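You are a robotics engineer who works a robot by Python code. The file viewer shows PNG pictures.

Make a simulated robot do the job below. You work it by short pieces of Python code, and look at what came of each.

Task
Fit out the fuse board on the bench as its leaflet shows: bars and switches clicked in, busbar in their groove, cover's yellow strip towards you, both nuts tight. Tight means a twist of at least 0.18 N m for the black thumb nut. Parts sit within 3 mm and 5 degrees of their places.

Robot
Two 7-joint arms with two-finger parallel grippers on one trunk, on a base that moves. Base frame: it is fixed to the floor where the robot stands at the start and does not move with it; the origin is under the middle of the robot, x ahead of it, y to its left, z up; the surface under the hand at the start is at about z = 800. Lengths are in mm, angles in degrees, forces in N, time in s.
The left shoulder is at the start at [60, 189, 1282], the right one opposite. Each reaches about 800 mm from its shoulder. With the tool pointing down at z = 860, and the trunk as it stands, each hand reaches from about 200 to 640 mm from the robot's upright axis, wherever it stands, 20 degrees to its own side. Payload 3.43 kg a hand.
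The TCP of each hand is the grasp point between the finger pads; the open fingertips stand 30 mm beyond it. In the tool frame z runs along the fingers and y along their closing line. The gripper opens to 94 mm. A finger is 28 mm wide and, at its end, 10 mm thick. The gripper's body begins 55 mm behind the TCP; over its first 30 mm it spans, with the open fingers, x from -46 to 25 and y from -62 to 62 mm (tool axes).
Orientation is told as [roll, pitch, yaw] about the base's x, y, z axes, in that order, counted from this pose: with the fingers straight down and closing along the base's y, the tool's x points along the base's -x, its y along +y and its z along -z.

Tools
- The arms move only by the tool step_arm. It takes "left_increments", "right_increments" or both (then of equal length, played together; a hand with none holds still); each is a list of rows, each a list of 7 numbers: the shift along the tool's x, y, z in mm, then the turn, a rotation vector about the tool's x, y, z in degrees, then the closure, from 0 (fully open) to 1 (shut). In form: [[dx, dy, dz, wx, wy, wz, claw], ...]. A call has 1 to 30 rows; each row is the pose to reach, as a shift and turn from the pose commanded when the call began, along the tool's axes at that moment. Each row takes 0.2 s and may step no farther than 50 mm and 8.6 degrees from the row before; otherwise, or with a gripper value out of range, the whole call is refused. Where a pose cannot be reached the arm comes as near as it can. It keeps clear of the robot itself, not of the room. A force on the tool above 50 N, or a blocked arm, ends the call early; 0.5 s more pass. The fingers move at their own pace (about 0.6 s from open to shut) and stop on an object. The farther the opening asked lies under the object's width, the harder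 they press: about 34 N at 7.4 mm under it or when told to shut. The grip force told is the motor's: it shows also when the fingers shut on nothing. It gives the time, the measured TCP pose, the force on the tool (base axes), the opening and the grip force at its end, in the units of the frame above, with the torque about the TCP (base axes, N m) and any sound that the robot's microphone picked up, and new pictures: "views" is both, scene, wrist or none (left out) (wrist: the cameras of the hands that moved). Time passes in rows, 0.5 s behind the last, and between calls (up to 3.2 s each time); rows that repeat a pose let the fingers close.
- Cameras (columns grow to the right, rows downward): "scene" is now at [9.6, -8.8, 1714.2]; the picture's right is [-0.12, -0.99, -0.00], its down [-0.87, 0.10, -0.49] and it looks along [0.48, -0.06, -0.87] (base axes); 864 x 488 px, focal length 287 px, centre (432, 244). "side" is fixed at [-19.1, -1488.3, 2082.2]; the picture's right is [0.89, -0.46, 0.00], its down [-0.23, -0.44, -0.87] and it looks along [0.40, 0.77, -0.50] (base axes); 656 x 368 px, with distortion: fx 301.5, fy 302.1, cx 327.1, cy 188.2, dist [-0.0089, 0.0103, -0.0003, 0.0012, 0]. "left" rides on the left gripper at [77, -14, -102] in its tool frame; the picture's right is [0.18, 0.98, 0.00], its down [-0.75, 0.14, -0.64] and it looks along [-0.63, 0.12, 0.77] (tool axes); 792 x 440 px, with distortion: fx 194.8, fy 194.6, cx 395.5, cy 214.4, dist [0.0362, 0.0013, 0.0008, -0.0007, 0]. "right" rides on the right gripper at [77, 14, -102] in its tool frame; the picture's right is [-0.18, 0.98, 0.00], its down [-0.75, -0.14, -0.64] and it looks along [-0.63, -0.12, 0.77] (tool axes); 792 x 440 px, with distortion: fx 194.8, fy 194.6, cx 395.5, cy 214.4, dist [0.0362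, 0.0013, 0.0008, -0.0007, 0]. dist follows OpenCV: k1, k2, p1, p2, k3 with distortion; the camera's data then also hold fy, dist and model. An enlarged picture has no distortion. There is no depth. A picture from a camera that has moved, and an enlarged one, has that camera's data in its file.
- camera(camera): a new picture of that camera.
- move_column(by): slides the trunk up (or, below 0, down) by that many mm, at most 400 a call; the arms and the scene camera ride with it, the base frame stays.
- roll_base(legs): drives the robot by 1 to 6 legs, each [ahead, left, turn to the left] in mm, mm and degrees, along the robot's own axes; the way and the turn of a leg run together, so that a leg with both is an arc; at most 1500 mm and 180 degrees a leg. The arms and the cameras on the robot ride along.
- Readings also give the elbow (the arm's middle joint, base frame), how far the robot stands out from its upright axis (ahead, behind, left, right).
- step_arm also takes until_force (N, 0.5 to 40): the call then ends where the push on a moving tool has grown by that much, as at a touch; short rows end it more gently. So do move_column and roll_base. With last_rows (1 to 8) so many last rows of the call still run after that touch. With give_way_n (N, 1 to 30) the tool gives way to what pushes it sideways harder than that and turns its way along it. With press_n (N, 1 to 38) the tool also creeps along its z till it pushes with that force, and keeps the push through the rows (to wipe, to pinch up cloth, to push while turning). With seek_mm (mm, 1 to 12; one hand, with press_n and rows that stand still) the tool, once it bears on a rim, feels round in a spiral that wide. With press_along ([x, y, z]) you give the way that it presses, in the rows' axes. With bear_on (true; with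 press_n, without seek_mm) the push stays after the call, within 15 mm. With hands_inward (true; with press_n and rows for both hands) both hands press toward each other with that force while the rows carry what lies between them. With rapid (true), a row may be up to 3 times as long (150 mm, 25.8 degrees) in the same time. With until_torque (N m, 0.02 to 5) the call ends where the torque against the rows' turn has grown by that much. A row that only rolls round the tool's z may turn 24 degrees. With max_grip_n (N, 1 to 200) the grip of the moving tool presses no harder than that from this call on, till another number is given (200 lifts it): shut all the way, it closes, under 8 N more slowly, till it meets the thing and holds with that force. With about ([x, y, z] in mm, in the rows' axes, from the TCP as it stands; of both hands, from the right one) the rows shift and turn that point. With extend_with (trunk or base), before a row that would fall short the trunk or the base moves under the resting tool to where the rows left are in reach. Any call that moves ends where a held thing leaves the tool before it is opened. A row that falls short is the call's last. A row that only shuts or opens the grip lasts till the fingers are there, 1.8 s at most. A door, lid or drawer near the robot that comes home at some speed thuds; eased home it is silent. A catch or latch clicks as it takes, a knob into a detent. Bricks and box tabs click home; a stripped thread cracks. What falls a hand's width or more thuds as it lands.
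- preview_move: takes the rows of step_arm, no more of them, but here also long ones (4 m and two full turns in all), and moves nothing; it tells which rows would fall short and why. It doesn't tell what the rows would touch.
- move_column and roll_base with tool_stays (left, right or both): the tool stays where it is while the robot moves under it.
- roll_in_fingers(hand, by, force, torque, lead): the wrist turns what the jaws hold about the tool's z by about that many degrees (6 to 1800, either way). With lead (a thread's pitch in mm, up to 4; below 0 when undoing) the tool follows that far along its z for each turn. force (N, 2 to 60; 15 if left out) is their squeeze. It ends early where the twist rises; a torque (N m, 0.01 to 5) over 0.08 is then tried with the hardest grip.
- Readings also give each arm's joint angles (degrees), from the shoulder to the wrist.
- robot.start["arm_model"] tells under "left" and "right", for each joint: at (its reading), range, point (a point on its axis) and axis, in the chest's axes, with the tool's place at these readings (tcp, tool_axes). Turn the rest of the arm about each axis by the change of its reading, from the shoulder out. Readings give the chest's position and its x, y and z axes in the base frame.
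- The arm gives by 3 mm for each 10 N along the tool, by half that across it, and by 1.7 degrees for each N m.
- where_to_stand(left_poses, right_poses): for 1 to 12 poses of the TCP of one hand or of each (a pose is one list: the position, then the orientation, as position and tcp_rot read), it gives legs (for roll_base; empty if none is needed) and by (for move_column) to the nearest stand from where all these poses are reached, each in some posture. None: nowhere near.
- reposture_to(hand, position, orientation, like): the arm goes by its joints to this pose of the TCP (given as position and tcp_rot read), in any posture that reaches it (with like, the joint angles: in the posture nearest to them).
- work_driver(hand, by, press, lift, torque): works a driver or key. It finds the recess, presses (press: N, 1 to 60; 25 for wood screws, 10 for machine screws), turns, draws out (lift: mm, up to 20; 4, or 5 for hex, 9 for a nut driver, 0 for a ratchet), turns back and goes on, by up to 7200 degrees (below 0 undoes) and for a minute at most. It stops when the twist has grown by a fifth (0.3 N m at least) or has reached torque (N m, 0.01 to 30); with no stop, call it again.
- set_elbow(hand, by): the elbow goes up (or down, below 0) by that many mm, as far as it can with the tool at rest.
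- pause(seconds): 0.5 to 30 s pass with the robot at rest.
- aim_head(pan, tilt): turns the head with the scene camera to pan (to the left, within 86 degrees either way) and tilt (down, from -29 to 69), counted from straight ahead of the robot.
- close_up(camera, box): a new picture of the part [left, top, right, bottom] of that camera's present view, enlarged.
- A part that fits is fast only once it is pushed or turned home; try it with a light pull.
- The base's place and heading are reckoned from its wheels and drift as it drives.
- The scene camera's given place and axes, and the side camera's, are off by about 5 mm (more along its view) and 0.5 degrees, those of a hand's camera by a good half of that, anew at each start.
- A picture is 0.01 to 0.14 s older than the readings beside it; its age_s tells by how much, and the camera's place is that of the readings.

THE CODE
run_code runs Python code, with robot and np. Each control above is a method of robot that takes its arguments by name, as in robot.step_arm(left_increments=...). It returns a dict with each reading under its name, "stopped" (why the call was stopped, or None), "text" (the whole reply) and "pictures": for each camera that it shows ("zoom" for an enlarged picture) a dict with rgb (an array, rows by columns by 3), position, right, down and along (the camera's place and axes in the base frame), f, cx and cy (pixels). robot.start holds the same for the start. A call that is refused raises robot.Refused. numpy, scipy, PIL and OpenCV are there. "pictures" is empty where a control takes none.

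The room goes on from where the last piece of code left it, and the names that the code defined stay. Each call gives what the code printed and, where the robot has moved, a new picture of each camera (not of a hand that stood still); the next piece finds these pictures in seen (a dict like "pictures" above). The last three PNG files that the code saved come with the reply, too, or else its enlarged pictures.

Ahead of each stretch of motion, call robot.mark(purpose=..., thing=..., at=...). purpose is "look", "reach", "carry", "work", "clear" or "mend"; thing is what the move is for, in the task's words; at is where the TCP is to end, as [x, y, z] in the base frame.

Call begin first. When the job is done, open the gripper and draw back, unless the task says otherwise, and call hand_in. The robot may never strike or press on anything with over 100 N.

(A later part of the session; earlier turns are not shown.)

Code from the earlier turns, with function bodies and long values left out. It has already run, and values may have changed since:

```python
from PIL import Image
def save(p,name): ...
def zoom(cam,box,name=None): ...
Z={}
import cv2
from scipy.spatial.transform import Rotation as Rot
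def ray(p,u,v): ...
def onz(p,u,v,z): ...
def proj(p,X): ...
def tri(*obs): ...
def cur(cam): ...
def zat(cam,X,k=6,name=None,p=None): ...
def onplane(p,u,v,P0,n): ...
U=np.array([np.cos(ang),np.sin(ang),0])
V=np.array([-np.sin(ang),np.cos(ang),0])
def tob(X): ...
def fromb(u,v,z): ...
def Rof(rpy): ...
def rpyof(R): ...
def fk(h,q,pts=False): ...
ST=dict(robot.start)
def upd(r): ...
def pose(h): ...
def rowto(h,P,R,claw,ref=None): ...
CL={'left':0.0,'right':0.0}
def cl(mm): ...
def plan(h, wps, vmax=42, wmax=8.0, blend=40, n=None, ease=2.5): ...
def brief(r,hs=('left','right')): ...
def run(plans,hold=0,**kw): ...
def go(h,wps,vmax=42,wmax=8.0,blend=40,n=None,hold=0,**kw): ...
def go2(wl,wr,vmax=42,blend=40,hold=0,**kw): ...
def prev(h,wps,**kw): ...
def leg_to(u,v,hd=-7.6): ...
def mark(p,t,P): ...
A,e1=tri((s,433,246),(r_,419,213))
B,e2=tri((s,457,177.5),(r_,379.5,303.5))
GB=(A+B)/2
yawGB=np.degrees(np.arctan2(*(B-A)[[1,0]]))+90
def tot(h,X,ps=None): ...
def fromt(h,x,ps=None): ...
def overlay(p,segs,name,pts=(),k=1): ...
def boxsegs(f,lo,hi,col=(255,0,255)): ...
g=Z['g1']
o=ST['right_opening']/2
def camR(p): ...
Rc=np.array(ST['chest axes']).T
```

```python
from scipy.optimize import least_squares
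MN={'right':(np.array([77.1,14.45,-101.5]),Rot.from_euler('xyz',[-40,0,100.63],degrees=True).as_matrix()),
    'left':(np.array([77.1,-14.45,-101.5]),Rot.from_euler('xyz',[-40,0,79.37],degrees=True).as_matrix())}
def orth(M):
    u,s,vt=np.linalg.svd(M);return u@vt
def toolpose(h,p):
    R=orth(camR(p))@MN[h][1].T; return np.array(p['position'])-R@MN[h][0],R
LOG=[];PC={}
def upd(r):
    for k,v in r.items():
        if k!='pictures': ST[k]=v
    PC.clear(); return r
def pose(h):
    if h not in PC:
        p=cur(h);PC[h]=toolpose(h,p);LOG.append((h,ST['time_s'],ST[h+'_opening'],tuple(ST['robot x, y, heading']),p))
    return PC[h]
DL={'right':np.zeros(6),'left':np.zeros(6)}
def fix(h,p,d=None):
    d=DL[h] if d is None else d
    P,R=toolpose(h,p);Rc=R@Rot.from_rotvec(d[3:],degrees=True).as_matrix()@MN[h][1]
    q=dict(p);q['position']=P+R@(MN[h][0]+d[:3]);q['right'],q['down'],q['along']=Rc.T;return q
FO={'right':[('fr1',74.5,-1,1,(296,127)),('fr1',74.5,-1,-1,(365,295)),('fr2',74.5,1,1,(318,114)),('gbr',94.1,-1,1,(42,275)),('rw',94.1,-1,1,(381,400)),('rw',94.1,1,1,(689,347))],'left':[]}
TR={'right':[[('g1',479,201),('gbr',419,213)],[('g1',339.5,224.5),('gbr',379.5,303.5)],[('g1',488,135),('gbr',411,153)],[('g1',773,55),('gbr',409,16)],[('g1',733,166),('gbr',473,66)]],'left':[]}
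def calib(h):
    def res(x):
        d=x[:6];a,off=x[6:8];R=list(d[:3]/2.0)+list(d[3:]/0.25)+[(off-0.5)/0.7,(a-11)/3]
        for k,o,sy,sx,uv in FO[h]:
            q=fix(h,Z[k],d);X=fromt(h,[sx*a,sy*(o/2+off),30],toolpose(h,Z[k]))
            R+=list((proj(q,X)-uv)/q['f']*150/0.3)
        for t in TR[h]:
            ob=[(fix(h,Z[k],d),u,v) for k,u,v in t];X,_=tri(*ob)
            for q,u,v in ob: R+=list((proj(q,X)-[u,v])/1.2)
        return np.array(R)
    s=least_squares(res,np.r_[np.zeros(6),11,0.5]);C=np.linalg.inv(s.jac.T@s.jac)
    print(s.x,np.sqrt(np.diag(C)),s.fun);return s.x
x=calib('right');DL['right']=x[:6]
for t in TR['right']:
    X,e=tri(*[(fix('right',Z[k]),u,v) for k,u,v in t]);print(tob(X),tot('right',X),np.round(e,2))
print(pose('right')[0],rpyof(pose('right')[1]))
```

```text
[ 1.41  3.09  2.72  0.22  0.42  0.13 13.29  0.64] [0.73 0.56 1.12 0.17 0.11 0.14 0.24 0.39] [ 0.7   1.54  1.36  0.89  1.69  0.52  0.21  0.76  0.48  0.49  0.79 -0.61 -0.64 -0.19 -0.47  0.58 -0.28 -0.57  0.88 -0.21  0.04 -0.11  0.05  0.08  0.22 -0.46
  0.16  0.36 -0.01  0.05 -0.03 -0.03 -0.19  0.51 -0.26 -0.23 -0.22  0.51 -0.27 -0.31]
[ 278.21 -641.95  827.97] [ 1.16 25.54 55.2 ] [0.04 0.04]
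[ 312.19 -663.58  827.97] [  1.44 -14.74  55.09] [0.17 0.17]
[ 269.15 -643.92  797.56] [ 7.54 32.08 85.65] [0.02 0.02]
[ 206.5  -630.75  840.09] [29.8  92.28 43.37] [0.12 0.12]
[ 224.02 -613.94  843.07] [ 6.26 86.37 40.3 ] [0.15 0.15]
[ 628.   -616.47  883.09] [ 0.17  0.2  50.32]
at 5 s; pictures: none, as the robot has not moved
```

```python
def grip(h,c,n=3,**kw):
    CL[h]=c
    r=upd(robot.step_arm(**{h+'_increments':[[0,0,0,0,0,0,c]]*n},**kw));brief(r,[h]);return r
def hz(h,X,k,key,name=None):
    Z[key]=zat(h,X,k,name);Z[key]['h']=h;return fix(h,Z[key])
T=fromt('right',[1.3+3,5.4,0]);T[2]=840.5
r=go('right',[([T[0],T[1],866],[0,0,yawGB]),(T,)],vmax=15,blend=10)
print(tob(pose('right')[0]),tob(T))
hz('right',fromt('right',[0,0,25]),3.5,'g2','a.png')
r=grip('right',1.0,1)
hz('right',fromt('right',[0,0,25]),3.5,'g3','b.png')
Z['g3d']=zat('side',[GB[0],GB[1],830],10,'c.png')
```

```text
t 7.4 stopped: None
  right bench [ 293.12 -654.38  843.7 ] rot [-0.3, 0.0, 50.1] F [-0.5, 0.3, -0.2] T [0.04, -0.01, 0.0] open 74.9 grip 0.0 q [30.7, 80.5, 13.8, 53.7, 0.1, 31.6, -88.2]
  * right joints allow a turn about the tool's z of : [260.0, -80.0]
[ 293.68 -654.48  843.94] [ 293.84 -655.23  840.5 ]
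t 8.5 stopped: None
  right bench [ 292.56 -653.95  843.3 ] rot [-0.1, 0.1, 50.2] F [-0.5, 0.1, 0.5] T [-0.04, 0.01, 0.01] open 52.7 grip 34.2 q [30.7, 80.7, 13.7, 53.6, 0.1, 31.8, -88.1]
  * left_mean force : [0.24, -0.02, -0.21]
  * right_mean force : [-0.16, 0.07, 0.25]
  * right joints allow a turn about the tool's z of : [260.0, -80.0]
at 9 s; pictures: scene, right, side, a.png, b.png, c.png
```

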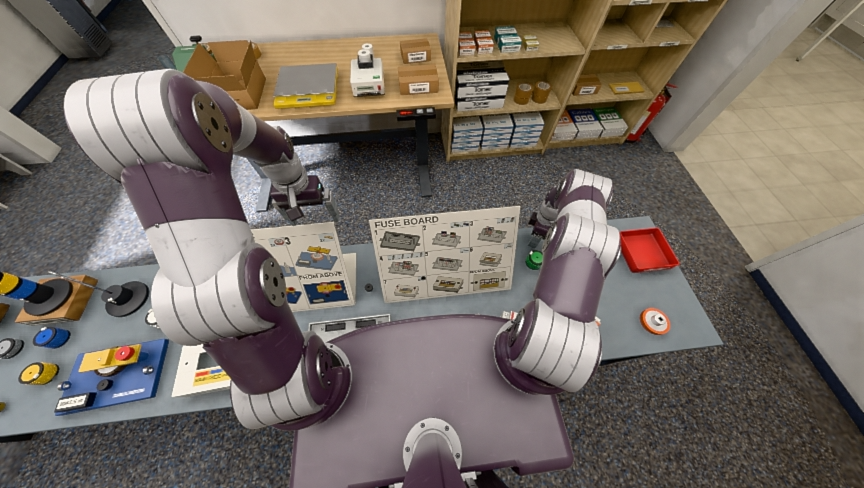

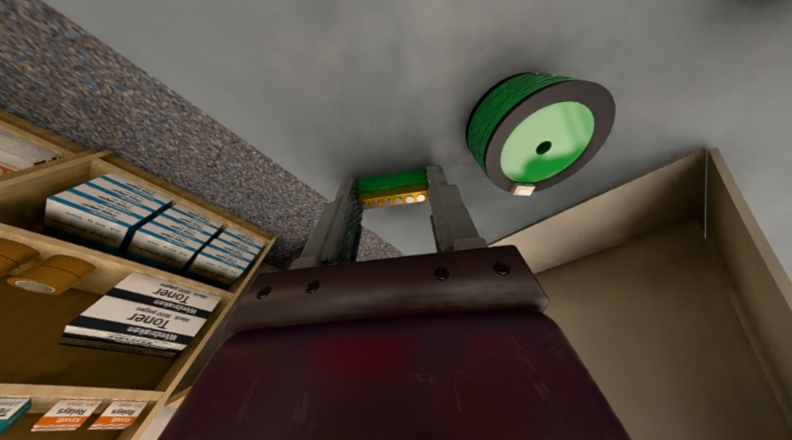

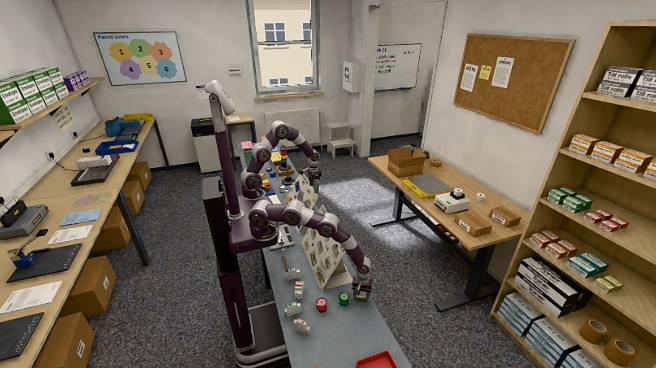

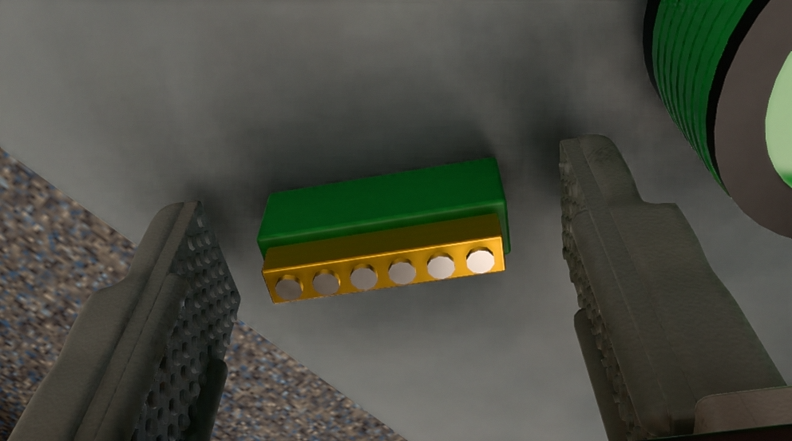

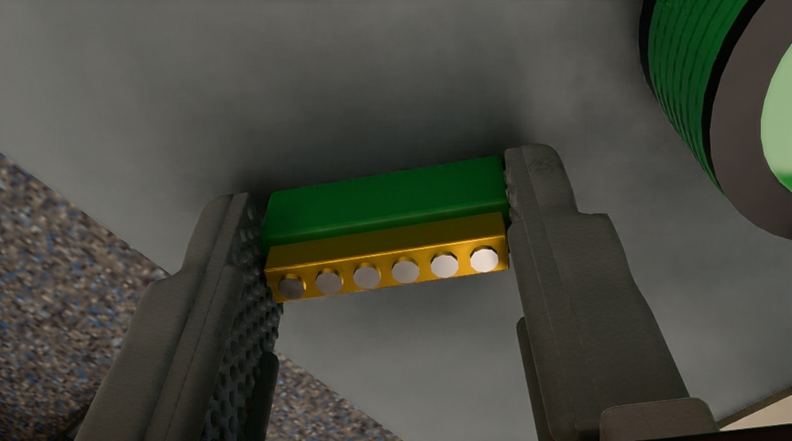

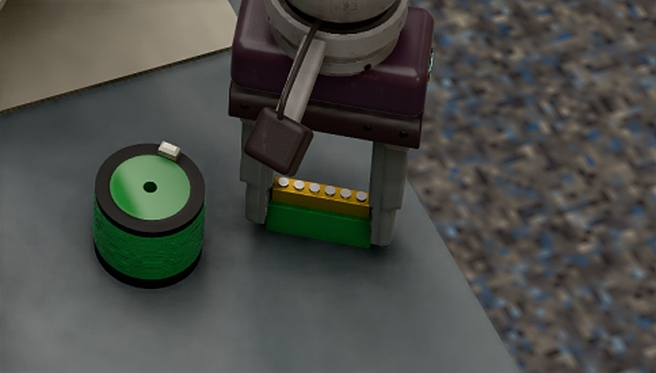

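```python
FO['right']+=[('g2',74.5,-1,1,(199,201)),('g2',74.5,-1,-1,(240,300)),('g2',74.5,1,1,(560,141)),('g3',52.7,-1,1,(249,192)),('g3',52.7,1,1,(504,150))]
TR['right'][0].append(('g2',480,260.5));TR['right'][1].append(('g2',289,289.5));TR['right'][2].append(('g2',495,155))
TR['right']+=[[('g1',322,164),('g2',268,193)],[('g1',496,210),('g2',505,270),('gbr',434,201)],[('g1',328,238),('g2',274,304),('gbr',387,315)],[('g1',493,183),('g2',501,236),('gbr',413,196)],[('g1',321,211),('g2',263,270),('gbr',365,308)]]
x=calib('right');DL['right']=x[:6]
for t in TR['right']:
    X,e=tri(*[(fix('right',Z[k]),u,v) for k,u,v in t]);print(tob(X),tot('right',X,toolpose('right',Z['g2'])),np.round(e,2))
print(pose('right')[0],rpyof(pose('right')[1]),toolpose('right',Z['g2'])[0],rpyof(toolpose('right',Z['g2'])[1]),ST['chest position'])
```

```text
[ 2.03  3.95  2.96  0.56  0.26  0.11 13.53  0.76] [0.6  0.4  0.86 0.1  0.04 0.11 0.18 0.29] [ 1.01  1.98  1.48  2.24  1.03  0.45  0.38  0.84 -0.12  0.12  0.69 -0.06 -0.58  0.16 -0.96  0.1  -0.77 -1.06  1.03  0.23  0.75  0.04  0.96 -1.01 -0.67  0.01
 -0.31  0.68  0.39  0.1  -0.77  0.21 -0.08 -0.06  1.06 -0.09 -0.17  0.23 -0.08 -0.07  0.22 -0.14 -0.55 -0.36  0.   -0.12  0.61  0.61 -0.13  0.35 -0.18 -0.15
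 -0.31  0.72 -0.37 -0.43 -0.73 -0.4   1.01  0.52  0.12 -0.98  1.32 -1.37  0.75  1.65 -0.34  0.21  0.49 -0.12 -0.09 -0.06 -0.31 -0.19  0.43  0.19  0.04  0.02
 -0.56  0.2  -0.14  0.89 -0.15 -0.81]
[ 277.95 -643.09  829.87] [-1.27 19.43 14.  ] [0.26 0.04 0.25]
[ 311.16 -664.49  830.91] [ -0.79 -20.09  13.11] [0.1  0.05 0.06]
[ 269.01 -645.16  799.64] [ 5.27 26.01 44.21] [0.24 0.05 0.23]
[ 206.72 -631.87  841.16] [27.07 85.68  2.43] [0.08 0.08]
[ 224.08 -615.12  844.15] [ 3.66 79.86 -0.5 ] [0.21 0.21]
[ 312.06 -674.58  803.85] [  7.3  -26.11  40.19] [0.3 0.3]
[ 275.99 -637.04  828.21] [-5.35 24.31 15.65] [0.33 0.46 0.75]
[ 317.74 -663.17  828.95] [ -5.41 -24.95  15.09] [0.14 0.13 0.05]
[ 271.99 -644.04  828.34] [ 2.7  23.97 15.51] [0.12 0.11 0.02]
[ 312.83 -670.52  829.14] [  3.43 -24.69  14.89] [0.2  0.22 0.36]
[ 620.06 -613.32  843.4 ] [-0.09  0.02 50.31] [ 621.04 -615.57  843.94] [-0.21 -0.07 50.29] [200.3, -121.7, 1282.1]
at 9 s; pictures: none, as the robot has not moved
```

```python
def pose(h):
    if h not in PC:
        p=cur(h);P,R=toolpose(h,p);LOG.append((h,ST['time_s'],ST[h+'_opening'],tuple(ST['robot x, y, heading']),p,dict(ST)))
        PC[h]=((P+np.array(ST[h+'_position']))/2,orth(R+Rof(ST[h+'_tcp_rot'])))
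    return PC[h]
P=pose('right')[0]
w=[([P[0],P[1],945],),(fromb(85,-635,960),[0,0,20]),(fromb(67,-306,960),[0,0,-7.0])]
if prev('right',w,blend=50):
    mark('carry','green bar',fromb(59,-47,848))
    r=go('right',w,blend=50)
    print(tob([*ST['robot x, y, heading'][:2],0]),leg_to(-197,38))
    if not r['stopped']:
        r=upd(robot.roll_base(legs=[leg_to(-197,38)]));brief(r)
        print(tob([*ST['robot x, y, heading'][:2],0]),ST['robot x, y, heading'])
```

```text
17 rows: every row is in reach
t 13.1 stopped: None
  right bench [  65.47 -309.96  958.5 ] rot [0.0, 0.0, -6.9] F [-0.7, -0.7, 0.5] T [-0.01, 0.01, 0.02] open 52.7 grip 34.6 q [-26.5, 29.1, 43.2, 119.6, 0.0, -12.0, 26.3]
  * right joints allow a turn about the tool's z of : [140.0, -190.0]
[-189.36 -218.56    0.  ] [-6.299575690167452, 256.60013340349406, -0.5999999999999996]
t 15.4 stopped: None
  left bench [ 248.32  268.1  1138.6 ] rot [-0.2, 0.1, -7.3] F [0.4, 0.8, -1.2] T [0.02, -0.03, -0.02] open 94.0 grip 0.0 q [7.0, 27.2, 7.0, 107.2, 0.0, 38.6, -7.0]
  right bench [ 59.75 -61.44 959.9 ] rot [-0.1, 0.0, -7.1] F [0.0, 0.4, -0.5] T [-0.01, 0.04, -0.03] open 52.7 grip 33.8 q [-26.6, 29.1, 43.2, 119.6, 0.1, -12.0, 26.3]
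[-196.34   24.35    0.  ] [225.1, 122.1, -7.3]
at 15 s; pictures: scene, right, left, side
```

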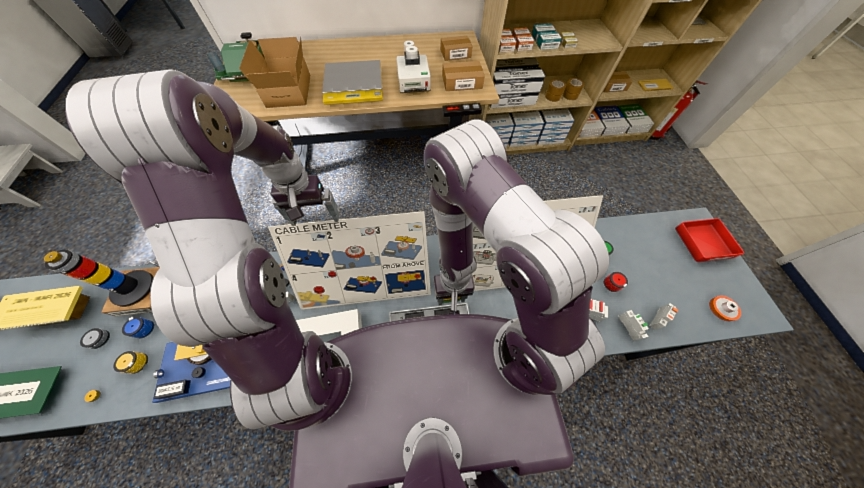

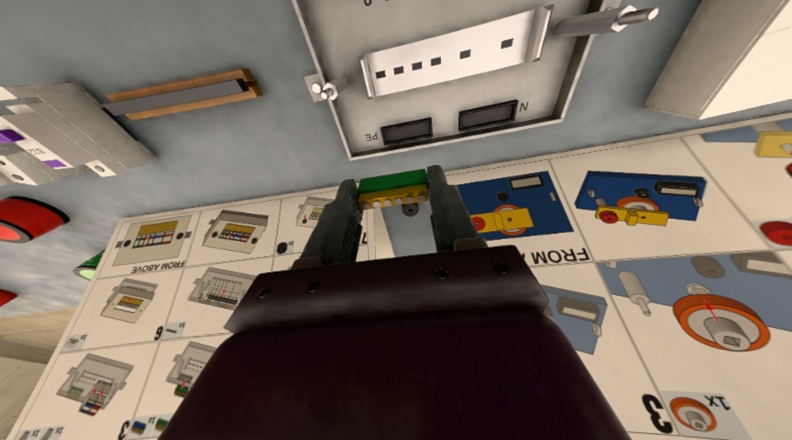

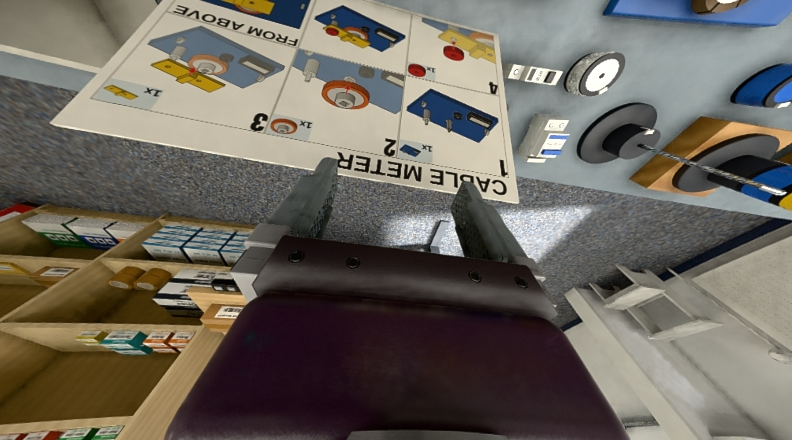

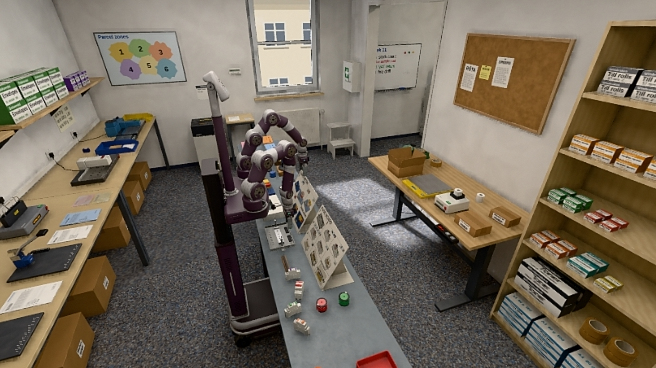

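```python
pose('right');pose('left')
Z['p1']=zoom('right',[345,85,545,196],'a.png')
Z['p1b']=zoom('right',[295,0,495,111],'b.png')
Z['p1c']=zoom('right',[450,0,670,122],'c.png')
```

```text
at 15 s; pictures: a.png, b.png, c.png
```

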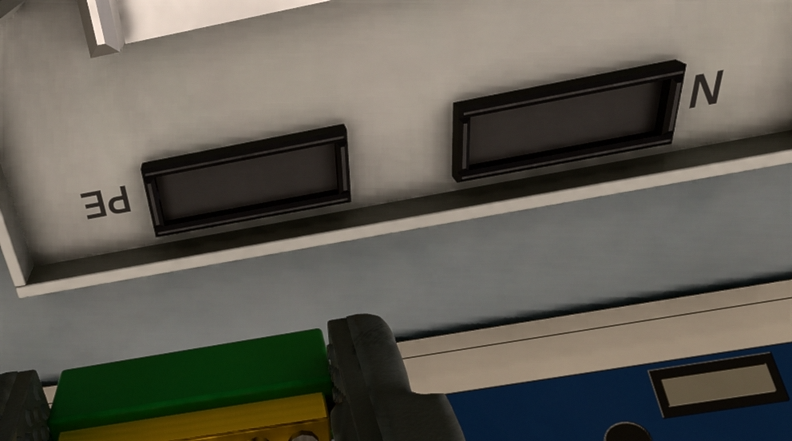

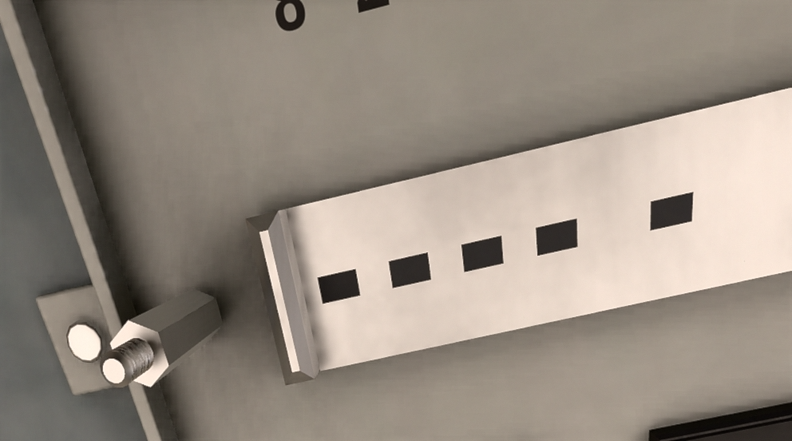

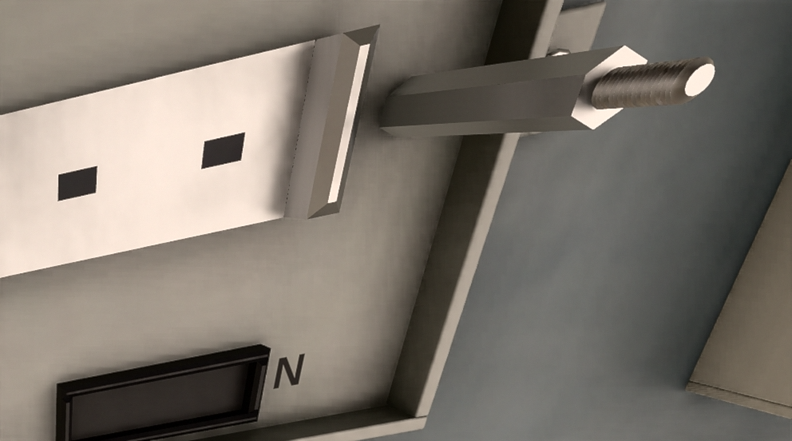

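```python
Z['bus3']=zoom('right',[95,45,275,145],'a.png')
Z['bd2']=zat('side',[417,60,830],9,'b.png')
Z['ll2']=zoom('left',[470,45,690,200],'c.png')
```

```text
at 15 s; pictures: a.png, b.png, c.png
```

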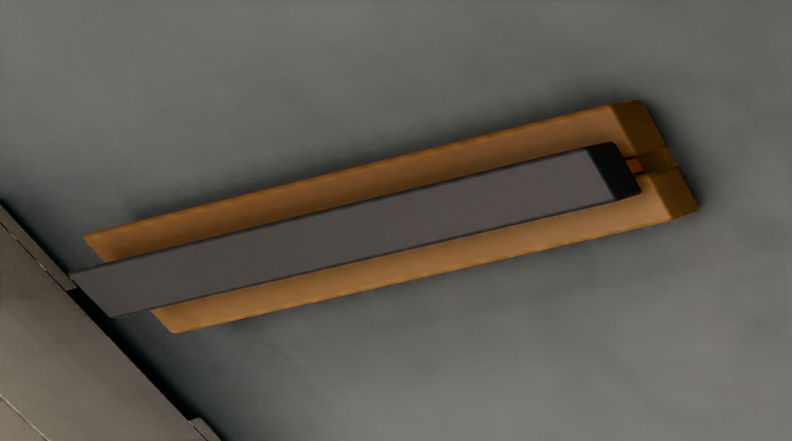

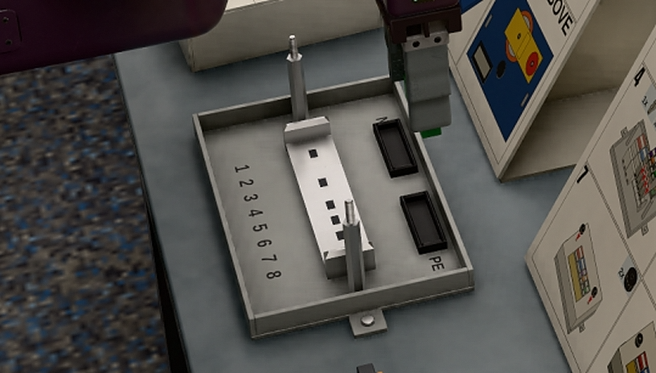

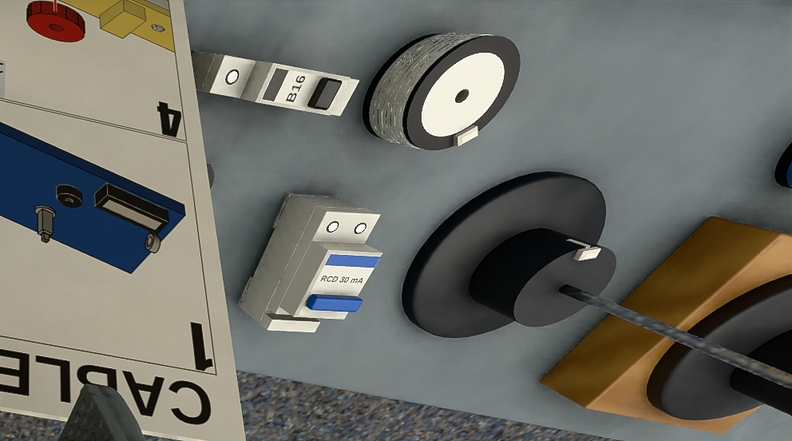

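```python
BP=dict(p=18.6,zr=9.5,s=104.2,zs=85,zh=67,wu=79.5,wv=125,zw=17,u0=51.5,u1=72,v0=15.5,v1=79,zp=9,zf=3,t=137,zt=5)
def bpt(n,B=None):
    B=B or BP;p=B['p']
    D={'m1':(0,3*p,B['zr']),'m2':(0,p,B['zr']),'m3':(0,-.5*p,B['zr']),'m4':(0,-1.5*p,B['zr']),'m5':(0,-2.5*p,B['zr']),'m6':(0,-3.5*p,B['zr']),
       'sL':(0,B['s'],B['zs']),'sR':(0,-B['s'],B['zs']),'hL':(0,B['s'],B['zh']),'hR':(0,-B['s'],B['zh']),'tL':(0,B['t'],B['zt']),'tR':(0,-B['t'],B['zt'])}
    for a,su in(('F',-1),('R',1)):
        for b,sv in(('L',1),('R',-1)):
            D['c'+a+b]=(su*B['wu'],sv*B['wv'],B['zw']);D['c'+a+b+'b']=(su*B['wu'],sv*B['wv'],0)
            for zz,z in(('t',B['zp']),('b',B['zf'])):
                u=B['u1'] if su>0 else B['u0']
                D['N'+a+b+zz]=(u,B['v1'] if sv>0 else B['v0'],z);D['P'+a+b+zz]=(u,-B['v0'] if sv>0 else -B['v1'],z)
    return np.array(D[n],float)+[0,0,800]
OB={'scene':[('base',dict(m1=(281,257),m2=(357,258),m3=(414,258.5),m4=(452,259),m5=(490,259.5),m6=(528,260),tL=(118,258),tR=(674,266),sL=(149,188),sR=(604,195),hL=(158,206),hR=(605,211),cRL=(159,103),cRR=(652,110),cFL=(114,404),cFR=(647,412),cFRb=(646,425),NRLt=(251,127),NRRt=(375,129),PRLt=(436,128),PRRt=(560,131),NFRb=(374,171),PFRb=(559,174)))],
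'left':[('bl',dict(m1=(532,227),m2=(464,202),m3=(411,182),m4=(374,168),m5=(337,153),m6=(299,138),tL=(672,280),sL=(599,282),sR=(108,97),hL=(604,275),hR=(138,100),cRL=(620,411),cRR=(189,269),cFL=(693,97),NRLt=(555,372),NRRt=(452,336),PRLt=(398,319),PRRt=(284,280),NFLb=(559,335),PFLb=(401,279)))],
'side':[('bd2',dict(m1=(313,153),m2=(322.5,182.5),m3=(330,205),m4=(335,220),sL=(292,37),sR=(349,202),tR=(367,320),cFL=(192,114),cFR=(252,320),cRR=(474,270),cFRb=(252,338),PRRt=(448,242),PFRb=(419,254),PFLt=(399,196),NFLt=(372,124),PRLt=(425,191)))],
'right':[('p1',dict(PFRb=(142,163),PFLb=(345,124),PRRt=(156,237),PRLt=(351,202),NFRb=(453,102),NFLb=(677,60),NFLt=(686,65),NRRt=(457,182),NRLt=(671,143),cRR=(19,297))),
 ('p1b',dict(m6=(338.5,286),m5=(410,270),m4=(482.5,253.5),m3=(557,237),m2=(671.5,211),sR=(113.5,370.5),tR=(83,342),hR=(140,353))),
 ('p1c',dict(m2=(77.5,183),m1=(223,150.5),sL=(699.5,80),hL=(610,87),cRL=(424,428)))]}
def inb(p):   # camera in bench axes
    q=dict(p);M=np.array([U,V,[0,0,1.]]);q['position']=tob(p['position'])
    for k in('right','down','along'): q[k]=M@np.array(p[k])
    return q
def mv(p,d):
    q=dict(p);M=Rot.from_rotvec(d[3:6],degrees=True).as_matrix();q['position']=np.array(p['position'])+d[:3]
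    for k in('right','down','along'): q[k]=M@np.array(p[k])
    return q
def boardfit():
    ks=list(BP);G=list(OB)
    def res(x):
        B=dict(zip(ks,x));R=[]
        for i,g in enumerate(G):
            d=x[len(ks)+6*i:][:6];R+=list(d[:3]/(5 if g in('scene','side') else 3 if g=='left' else 8))+list(d[3:]/0.4)
            for k,o in OB[g]:
                q=mv(inb(fix('right',Z[k]) if g.startswith('right') else fix('left',Z[k]) if g.startswith('left') else Z[k]),d)
                for n,uv in o.items(): R+=list((proj(q,bpt(n,B))-uv)/(0.5 if n[0]=='m' else 1.0))
        return np.array(R)
    s=least_squares(res,np.r_[[BP[k] for k in ks],np.zeros(6*len(G))],loss='soft_l1');sd=np.sqrt(np.diag(np.linalg.inv(s.jac.T@s.jac)))
    print({k:(round(a,2),round(b,2)) for k,a,b in zip(ks,s.x.tolist(),sd.tolist())},'rms',np.sqrt(np.mean(s.fun**2)),np.abs(s.fun).max())
    D={g:s.x[len(ks)+6*i:][:6] for i,g in enumerate(G)};print(D);BP.update(zip(ks,s.x));return D
D=boardfit()
q=mv(inb(fix('right',Z['p1'])),D['right']);q['rgb']=np.clip((np.asarray(q['rgb'])/255.)**0.55*255,0,255)
idf=lambda x:np.array(x,float)
overlay(q,boxsegs(idf,bpt('PFRb'),bpt('PRLt'))+boxsegs(idf,bpt('NFRb'),bpt('NRLt')),'a.png',k=2)
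```

```text
{'p': (18.64, 0.06), 'zr': (8.84, 1.01), 's': (104.19, 0.37), 'zs': (84.77, 0.99), 'zh': (66.15, 1.01), 'wu': (79.73, 0.28), 'wv': (124.93, 0.41), 'zw': (16.95, 1.04), 'u0': (50.67, 0.22), 'u1': (71.66, 0.3), 'v0': (15.84, 0.16), 'v1': (78.21, 0.28), 'zp': (7.83, 1.1), 'zf': (1.85, 1.11), 't': (137.26, 0.49), 'zt': (4.22, 1.15)} rms 0.6588951696056655 3.4677088308690145
{'scene': array([ 0.88,  1.91, -0.95, -0.1 ,  0.05,  0.03]), 'left': array([ 3.05, -0.42,  0.53, -0.07,  0.22,  0.17]), 'side': array([-0.24,  1.11,  2.76, -0.13,  0.03,  0.05]), 'right': array([ 3.31, -1.23, -0.93,  0.25, -0.06, -0.17])}
at 15 s; pictures: a.png
```

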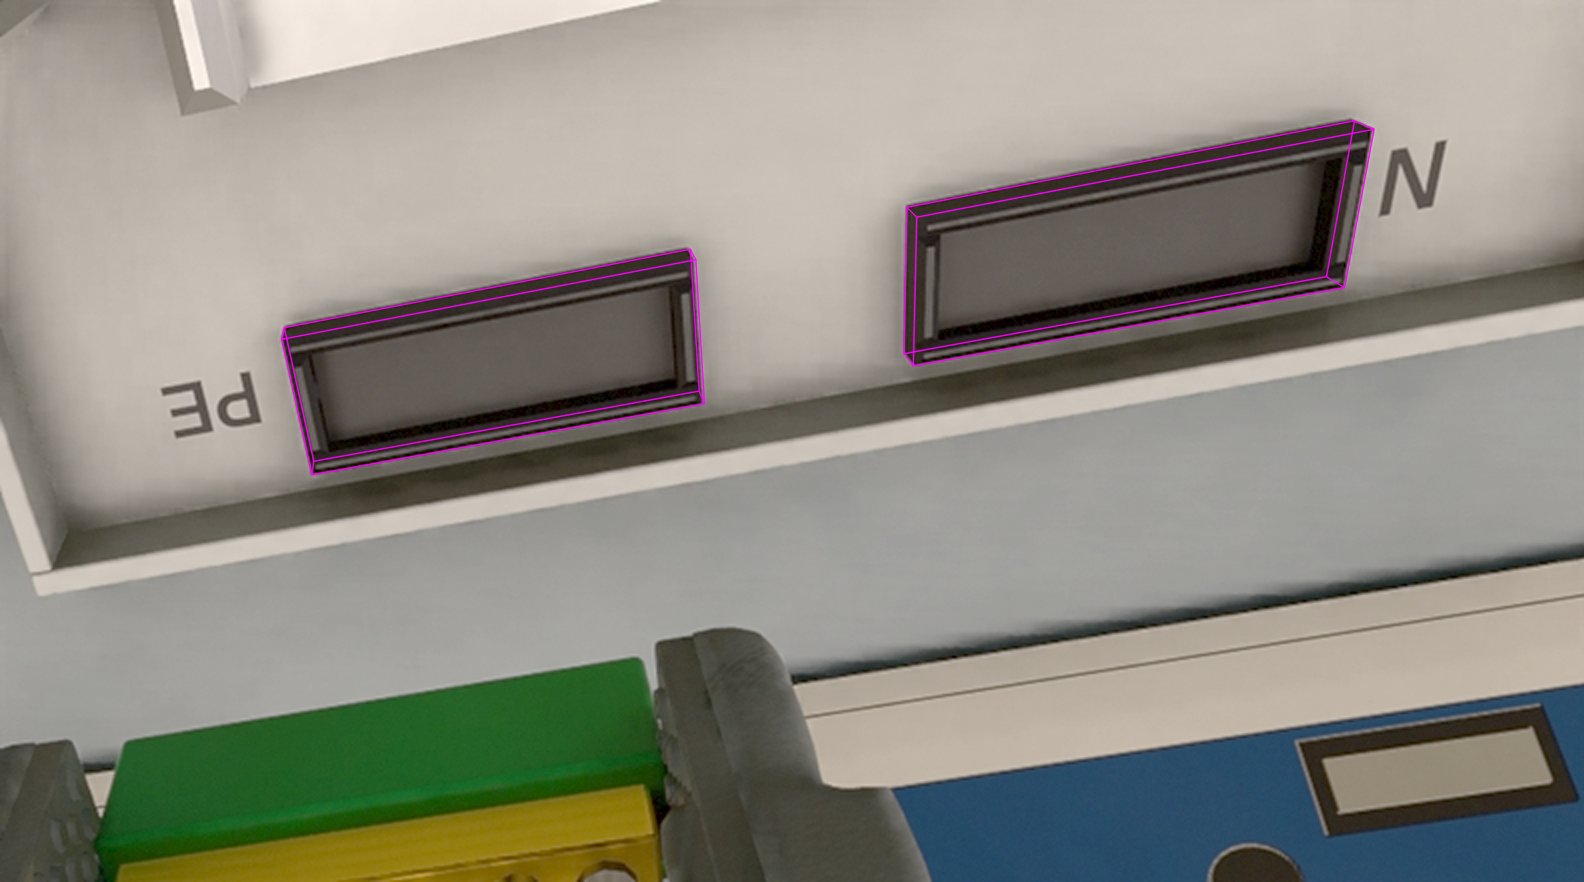

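```python
MB=np.array([U,V,[0,0,1.]])
def locate(h,obs,pf=None,st=0.15):
    pf=pf or bpt
    def res(d):
        R=list(d[:3]/15)+[d[3]/st,d[4]/st,d[5]/1.0]
        for k,o in obs:
            q=mv(inb(fix(h,Z[k])),d)
            for n,uv in o.items(): R+=list((proj(q,pf(n))-uv)/(0.6 if n[0]=='m' else 1.2))
        return np.array(R)
    s=least_squares(res,np.zeros(6),loss='soft_l1');d=s.x
    print('delta',d,'rms',np.sqrt(np.mean(s.fun[6:]**2)).round(2),'max',np.abs(s.fun[6:]).max().round(2))
    return d,toolb(h,Z[obs[0][0]],d)
def toolb(h,p,d):
    q=mv(inb(fix(h,p)),d);R=orth(camR(q))@MN[h][1].T@Rot.from_rotvec(DL[h][3:],degrees=True).as_matrix().T
    P=q['position']-R@(MN[h][0]+DL[h][:3]);print('tool in board',P,rpyof(R));return P,R
def tgt(h,tb,Pb,rpyb):
    # base-frame target that takes the tool from board pose tb to board pose (Pb,rpyb)
    P,R=pose(h);M=R@tb[1].T
    return P+M@(np.array(Pb,float)-tb[0]),M@Rof(rpyb)
d,tb=locate('right',OB['right'])
T,R=tgt('right',tb,[58.9,-47.1,858],[0,0,0]);print(tob(T),rpyof(R))
r=go('right',[(T+[0,0,40],R),(T,)],vmax=30)
Z['p2']=zoom('right',[335,130,465,202],'a.png')
Z['p2b']=zoom('right',[270,0,520,139],'b.png')
Z['p2c']=zoom('right',[430,70,670,203],'c.png')
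```

```text
delta [ 3.36 -0.85 -0.81  0.16 -0.04 -0.17] rms 0.42 max 0.97
tool in board [ 62.83 -62.55 958.15] [ 0.15 -0.01  0.34]
[ 55.59 -46.5  859.22] [-0.21  0.02 -7.43]
t 17.0 stopped: None
  right bench [ 54.92 -47.15 856.8 ] rot [0.0, 0.1, -7.5] F [-0.7, 0.5, -0.9] T [0.03, 0.01, 0.0] open 52.7 grip 33.6 q [-30.7, 49.9, 47.5, 101.0, 0.2, -18.3, 30.9]
  * right joints allow a turn about the tool's z of : [140.0, -200.0]
at 17 s; pictures: scene, right, side, a.png, b.png, c.png
```

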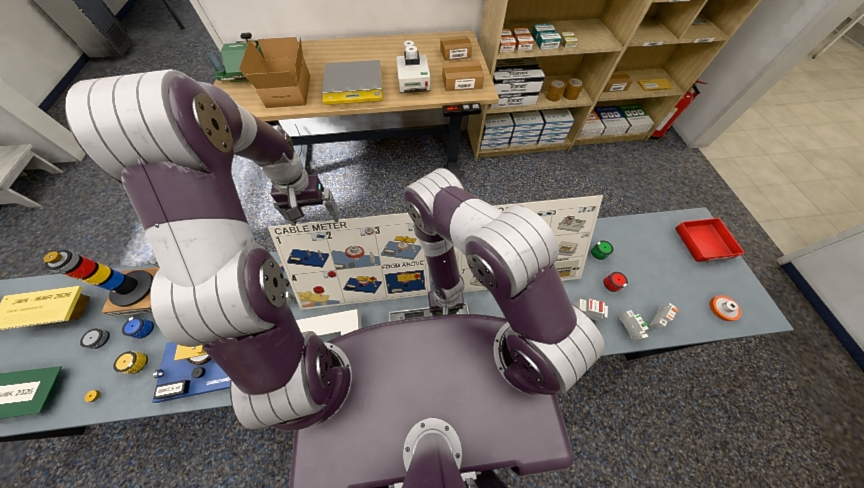

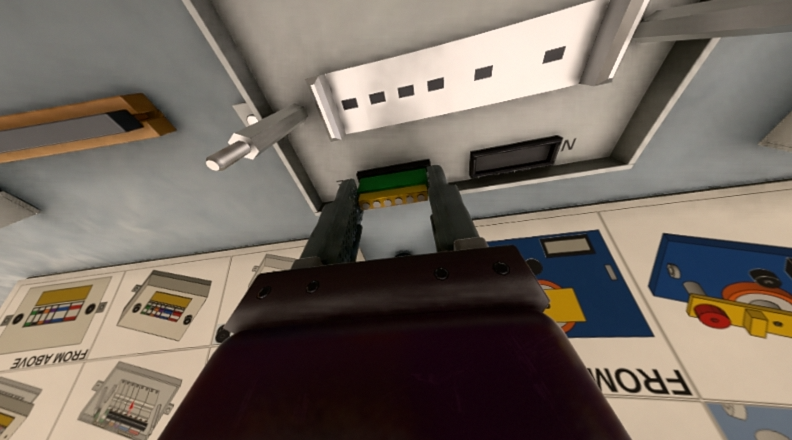

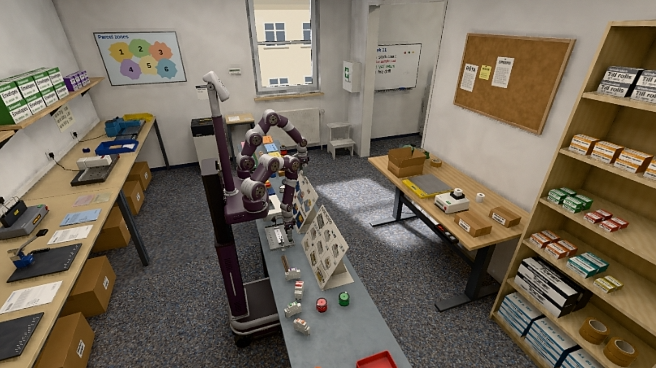

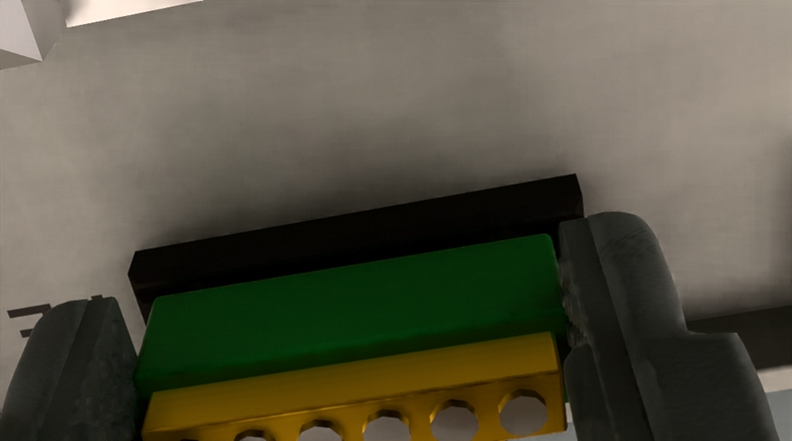

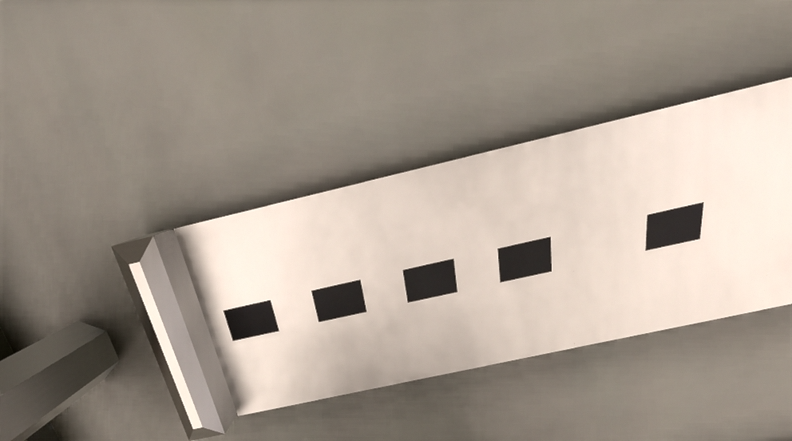

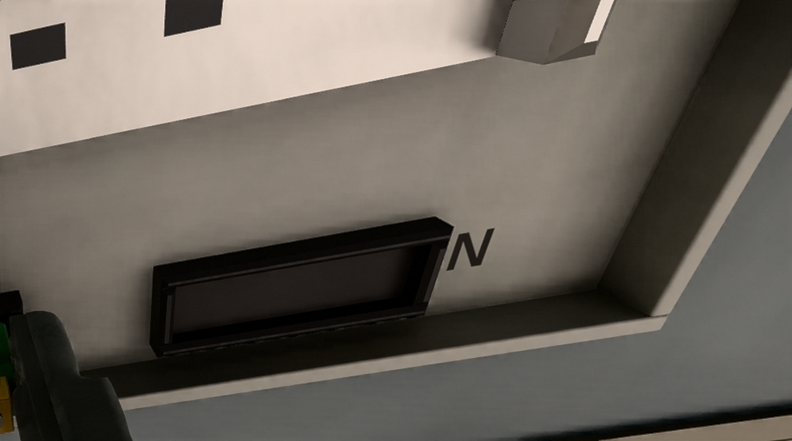

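```python
OB['right2']=[('p2',dict(PFRb=(135,252),PFLb=(576,174),PFRt=(128,274),PFLt=(582,192))),('p2b',dict(m6=(251,320.5),m5=(339,301),m4=(430,280.5),m3=(525,259.5),m2=(674.5,226.5))),('p2c',dict(m2=(38,46),NFRb=(153,267),NFLb=(435,216),NFLt=(453,226),NRRt=(158,358),NRLt=(425,316),cRL=(661,331)))]
d,tb=locate('right',OB['right2'])
print('bar bottom centre',tb[0]+tb[1]@[-2.2,0.1,44.3])
q=mv(inb(fix('right',Z['p2'])),d);q['rgb']=np.clip((np.asarray(q['rgb'])/255.)**0.55*255,0,255)
ft=lambda x:tb[0]+tb[1]@(np.array(x)+[-2.2,0.1,44.3])
overlay(q,boxsegs(idf,bpt('PFRb'),bpt('PRLt'))+boxsegs(ft,[-6.5,-27,-21],[6.5,27,0],(0,255,255))+boxsegs(ft,[-4.3,-25,-28],[4.3,25,-21],(0,255,255)),'a.png',k=1.5)
Z['p2d']=zat('side',fromb(60,-47,820),14,'b.png')
```

```text
delta [ 3.24 -0.   -1.45  0.03  0.01 -0.17] rms 46.73 max 258.26
tool in board [ 58.34 -47.64 856.31] [-0.06  0.11 -0.16]
bar bottom centre [ 60.45 -47.59 812.  ]
at 17 s; pictures: a.png, b.png
```

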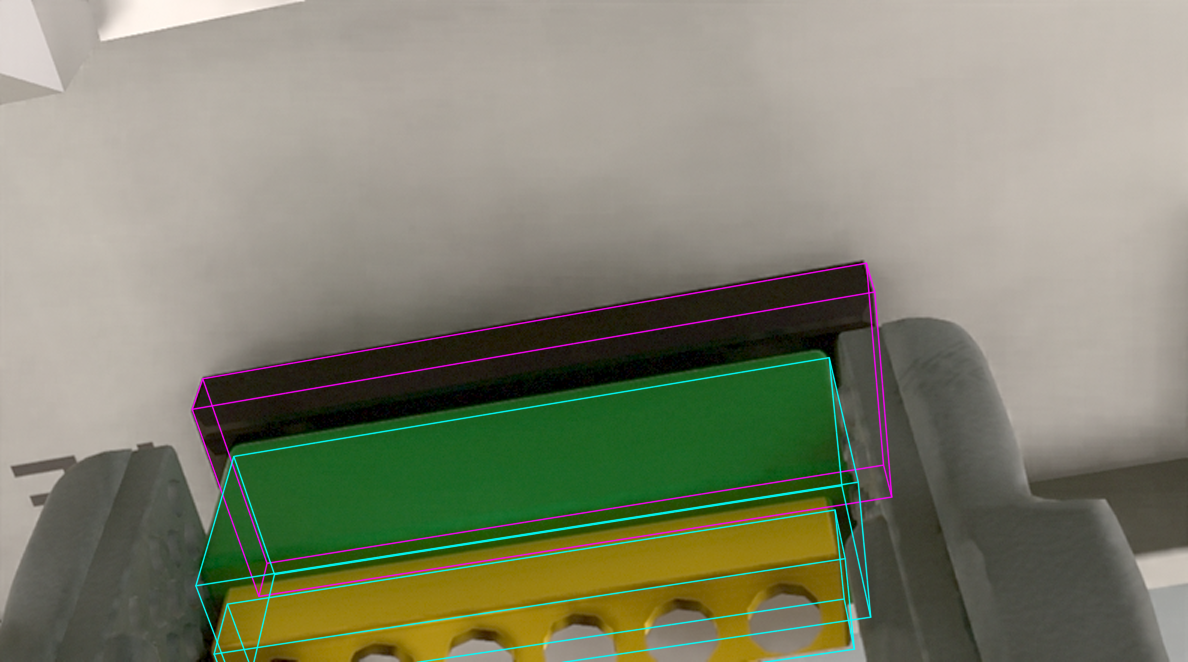

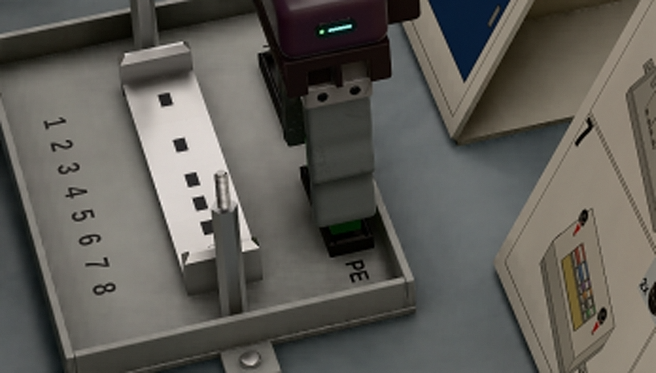

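```python
o=OB['right2'][2][1];o['m3']=o.pop('m2')
d,tb=locate('right',OB['right2'])
def step(h,rows,**kw):
    r=upd(robot.step_arm(**{h+'_increments':[[float(a) for a in x] for x in rows]},**kw));CL[h]=rows[-1][6] if not r['stopped'] else CL[h];brief(r,[h]);return r
def rel(tb,Pb,rpyb,c=1.0): return rowto(None,Pb,Rof(rpyb),c,ref=tb)
mark('work','green bar',fromb(56,-47,847))
rows=[rel(tb,[59.2,-47.1,z],[0,0,0]) for z in (856,855,853,851,849,847,845.5,844)]
r=step('right',rows,until_force=6)
print(r['text'][-400:],tob(pose('right')[0])+d[:3])
Z['p3']=zoom('right',[335,130,465,202],'a.png')
```

```text
delta [ 3.14 -0.15 -1.68  0.07 -0.05 -0.16] rms 0.93 max 2.09
tool in board [ 58.35 -47.71 856.15] [-0.02  0.05 -0.15]
t 18.9 stopped: stopped in row 7 (right hand): the force on the tool changed by as much as was asked; the commanded pose now lies on the row's line, as far along as the tool got
  right bench [ 55.78 -46.03 849.2 ] rot [0.0, 0.1, -7.5] F [-0.5, 2.4, -2.7] T [-0.05, -0.04, -0.01] open 52.7 grip 34.0 q [-30.8, 51.4, 47.5, 99.6, 0.3, -18.5, 30.8]
  * right joints allow a turn about the tool's z of : [140.0, -200.0]
  * heard : snap
  * stopped in row 7 (right hand) : the force on the tool changed by as much as was asked; the commanded pose now lies on the row's line, as far along as the tool got
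ding: [225.1, 122.0, -7.3]
stands out: [492.0, 264.0, 299.0, 278.0]
chest position: [227.4, 126.4, 1282.6]
chest axes: [[0.9918, -0.1277, -0.0016], [0.1277, 0.9918, -0.0009], [0.0017, 0.0007, 1.0]]
head pan, tilt: [-6.8, 60.8]
heard: snap
stopped in row 7 (right hand): the force on the tool changed by as much as was asked; the commanded pose now lies on the row's line, as far along as the tool got [ 58.57 -45.99 847.91]
at 19 s; pictures: scene, right, side, a.png
```

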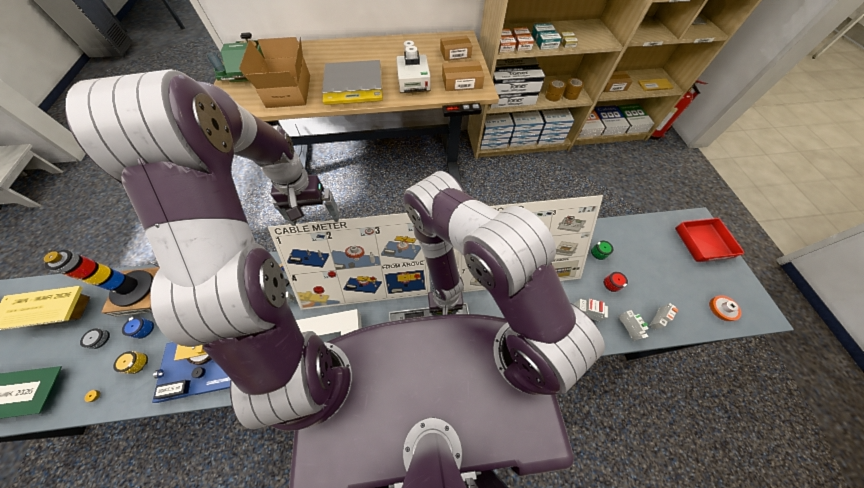

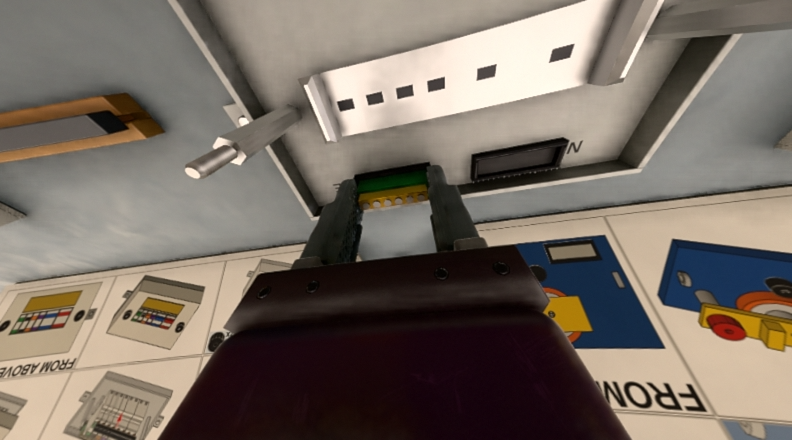

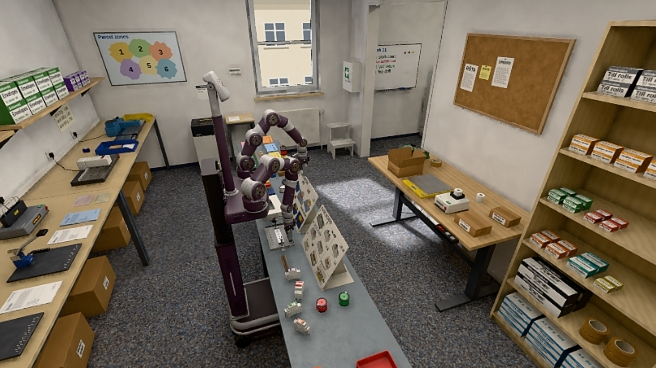

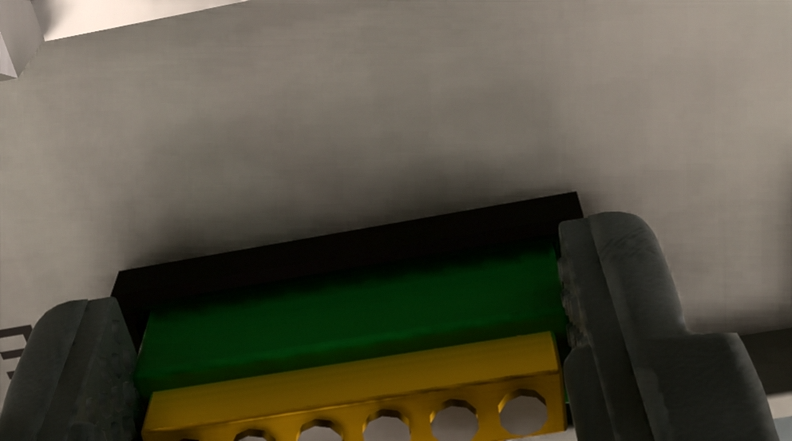

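```python
r=step('right',[[0,0,-0.6,0,0,0,1],[0,0,-1.2,0,0,0,1]])
s=Z['r'];r_=Z['rw']
C=[tri((s,*a),(r_,*b_))[0] for a,b_ in [((556,234),(517,288)),((541,281),(532,236)),((628,261),(457,267)),((613,309),(472,214))]]
print([tob(c) for c in C]);M=np.mean(C,0);e=tob((C[0]+C[1])/2)-tob((C[2]+C[3])/2);print(tob(M),np.degrees(np.arctan2(e[1],e[0])))
q=Z['ll2'];m=Z['mid']
print('rcd lever',tob(tri((q,337,301),(m,324,184))[0]),'screw',tob(tri((q,332,227),(m,352,275))[0]))
print('b16 lever',tob(tri((q,328,94),(m,418,347))[0]),'screw',tob(tri((q,232,77),(m,526,375))[0]))
print('spindle foot',tob(tri((q,565,290),(Z['ls'],318,122),(Z['ll'],624,301))[0]),'white spool',tob(tri((q,461,96),(Z['ll'],578,140))[0]))
L=cur('left')
print('spindle top',tob(tri((L,783,194),(Z['ls'],139,64))[0]))
print('meter top L',tob(tri((L,519,203),(cur('scene'),268,223))[0]),tob(onz(L,519,203,1065)),tob(onz(L,51,125,1065)))
```

```text
t 19.4 stopped: None
  right bench [ 55.78 -46.03 849.2 ] rot [0.0, 0.1, -7.5] F [-2.2, 2.4, -5.0] T [0.02, -0.09, 0.0] open 52.7 grip 34.0 q [-30.8, 51.4, 47.5, 99.6, 0.2, -18.4, 30.9]
  * right joints allow a turn about the tool's z of : [140.0, -200.0]
[array([  31.92, -492.83,  867.02]), array([   0.13, -479.46,  865.38]), array([  15.58, -533.53,  865.36]), array([ -16.3 , -518.27,  865.5 ])]
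[   7.83 -506.02  865.82] 67.60670660073876
rcd lever [257.42 557.79 887.99] screw [222.79 549.84 855.38]
b16 lever [160.85 482.52 881.01] screw [163.4  443.08 852.14]
spindle foot [228.72 727.53 862.97] white spool [146.26 583.03 844.91]
spindle top [ 227.74  732.96 1024.08]
meter top L [ 263.71  392.86 1088.71] [ 271.29  408.71 1065.  ] [ 274.6    -5.35 1065.  ]
at 19 s; pictures: scene, side
```

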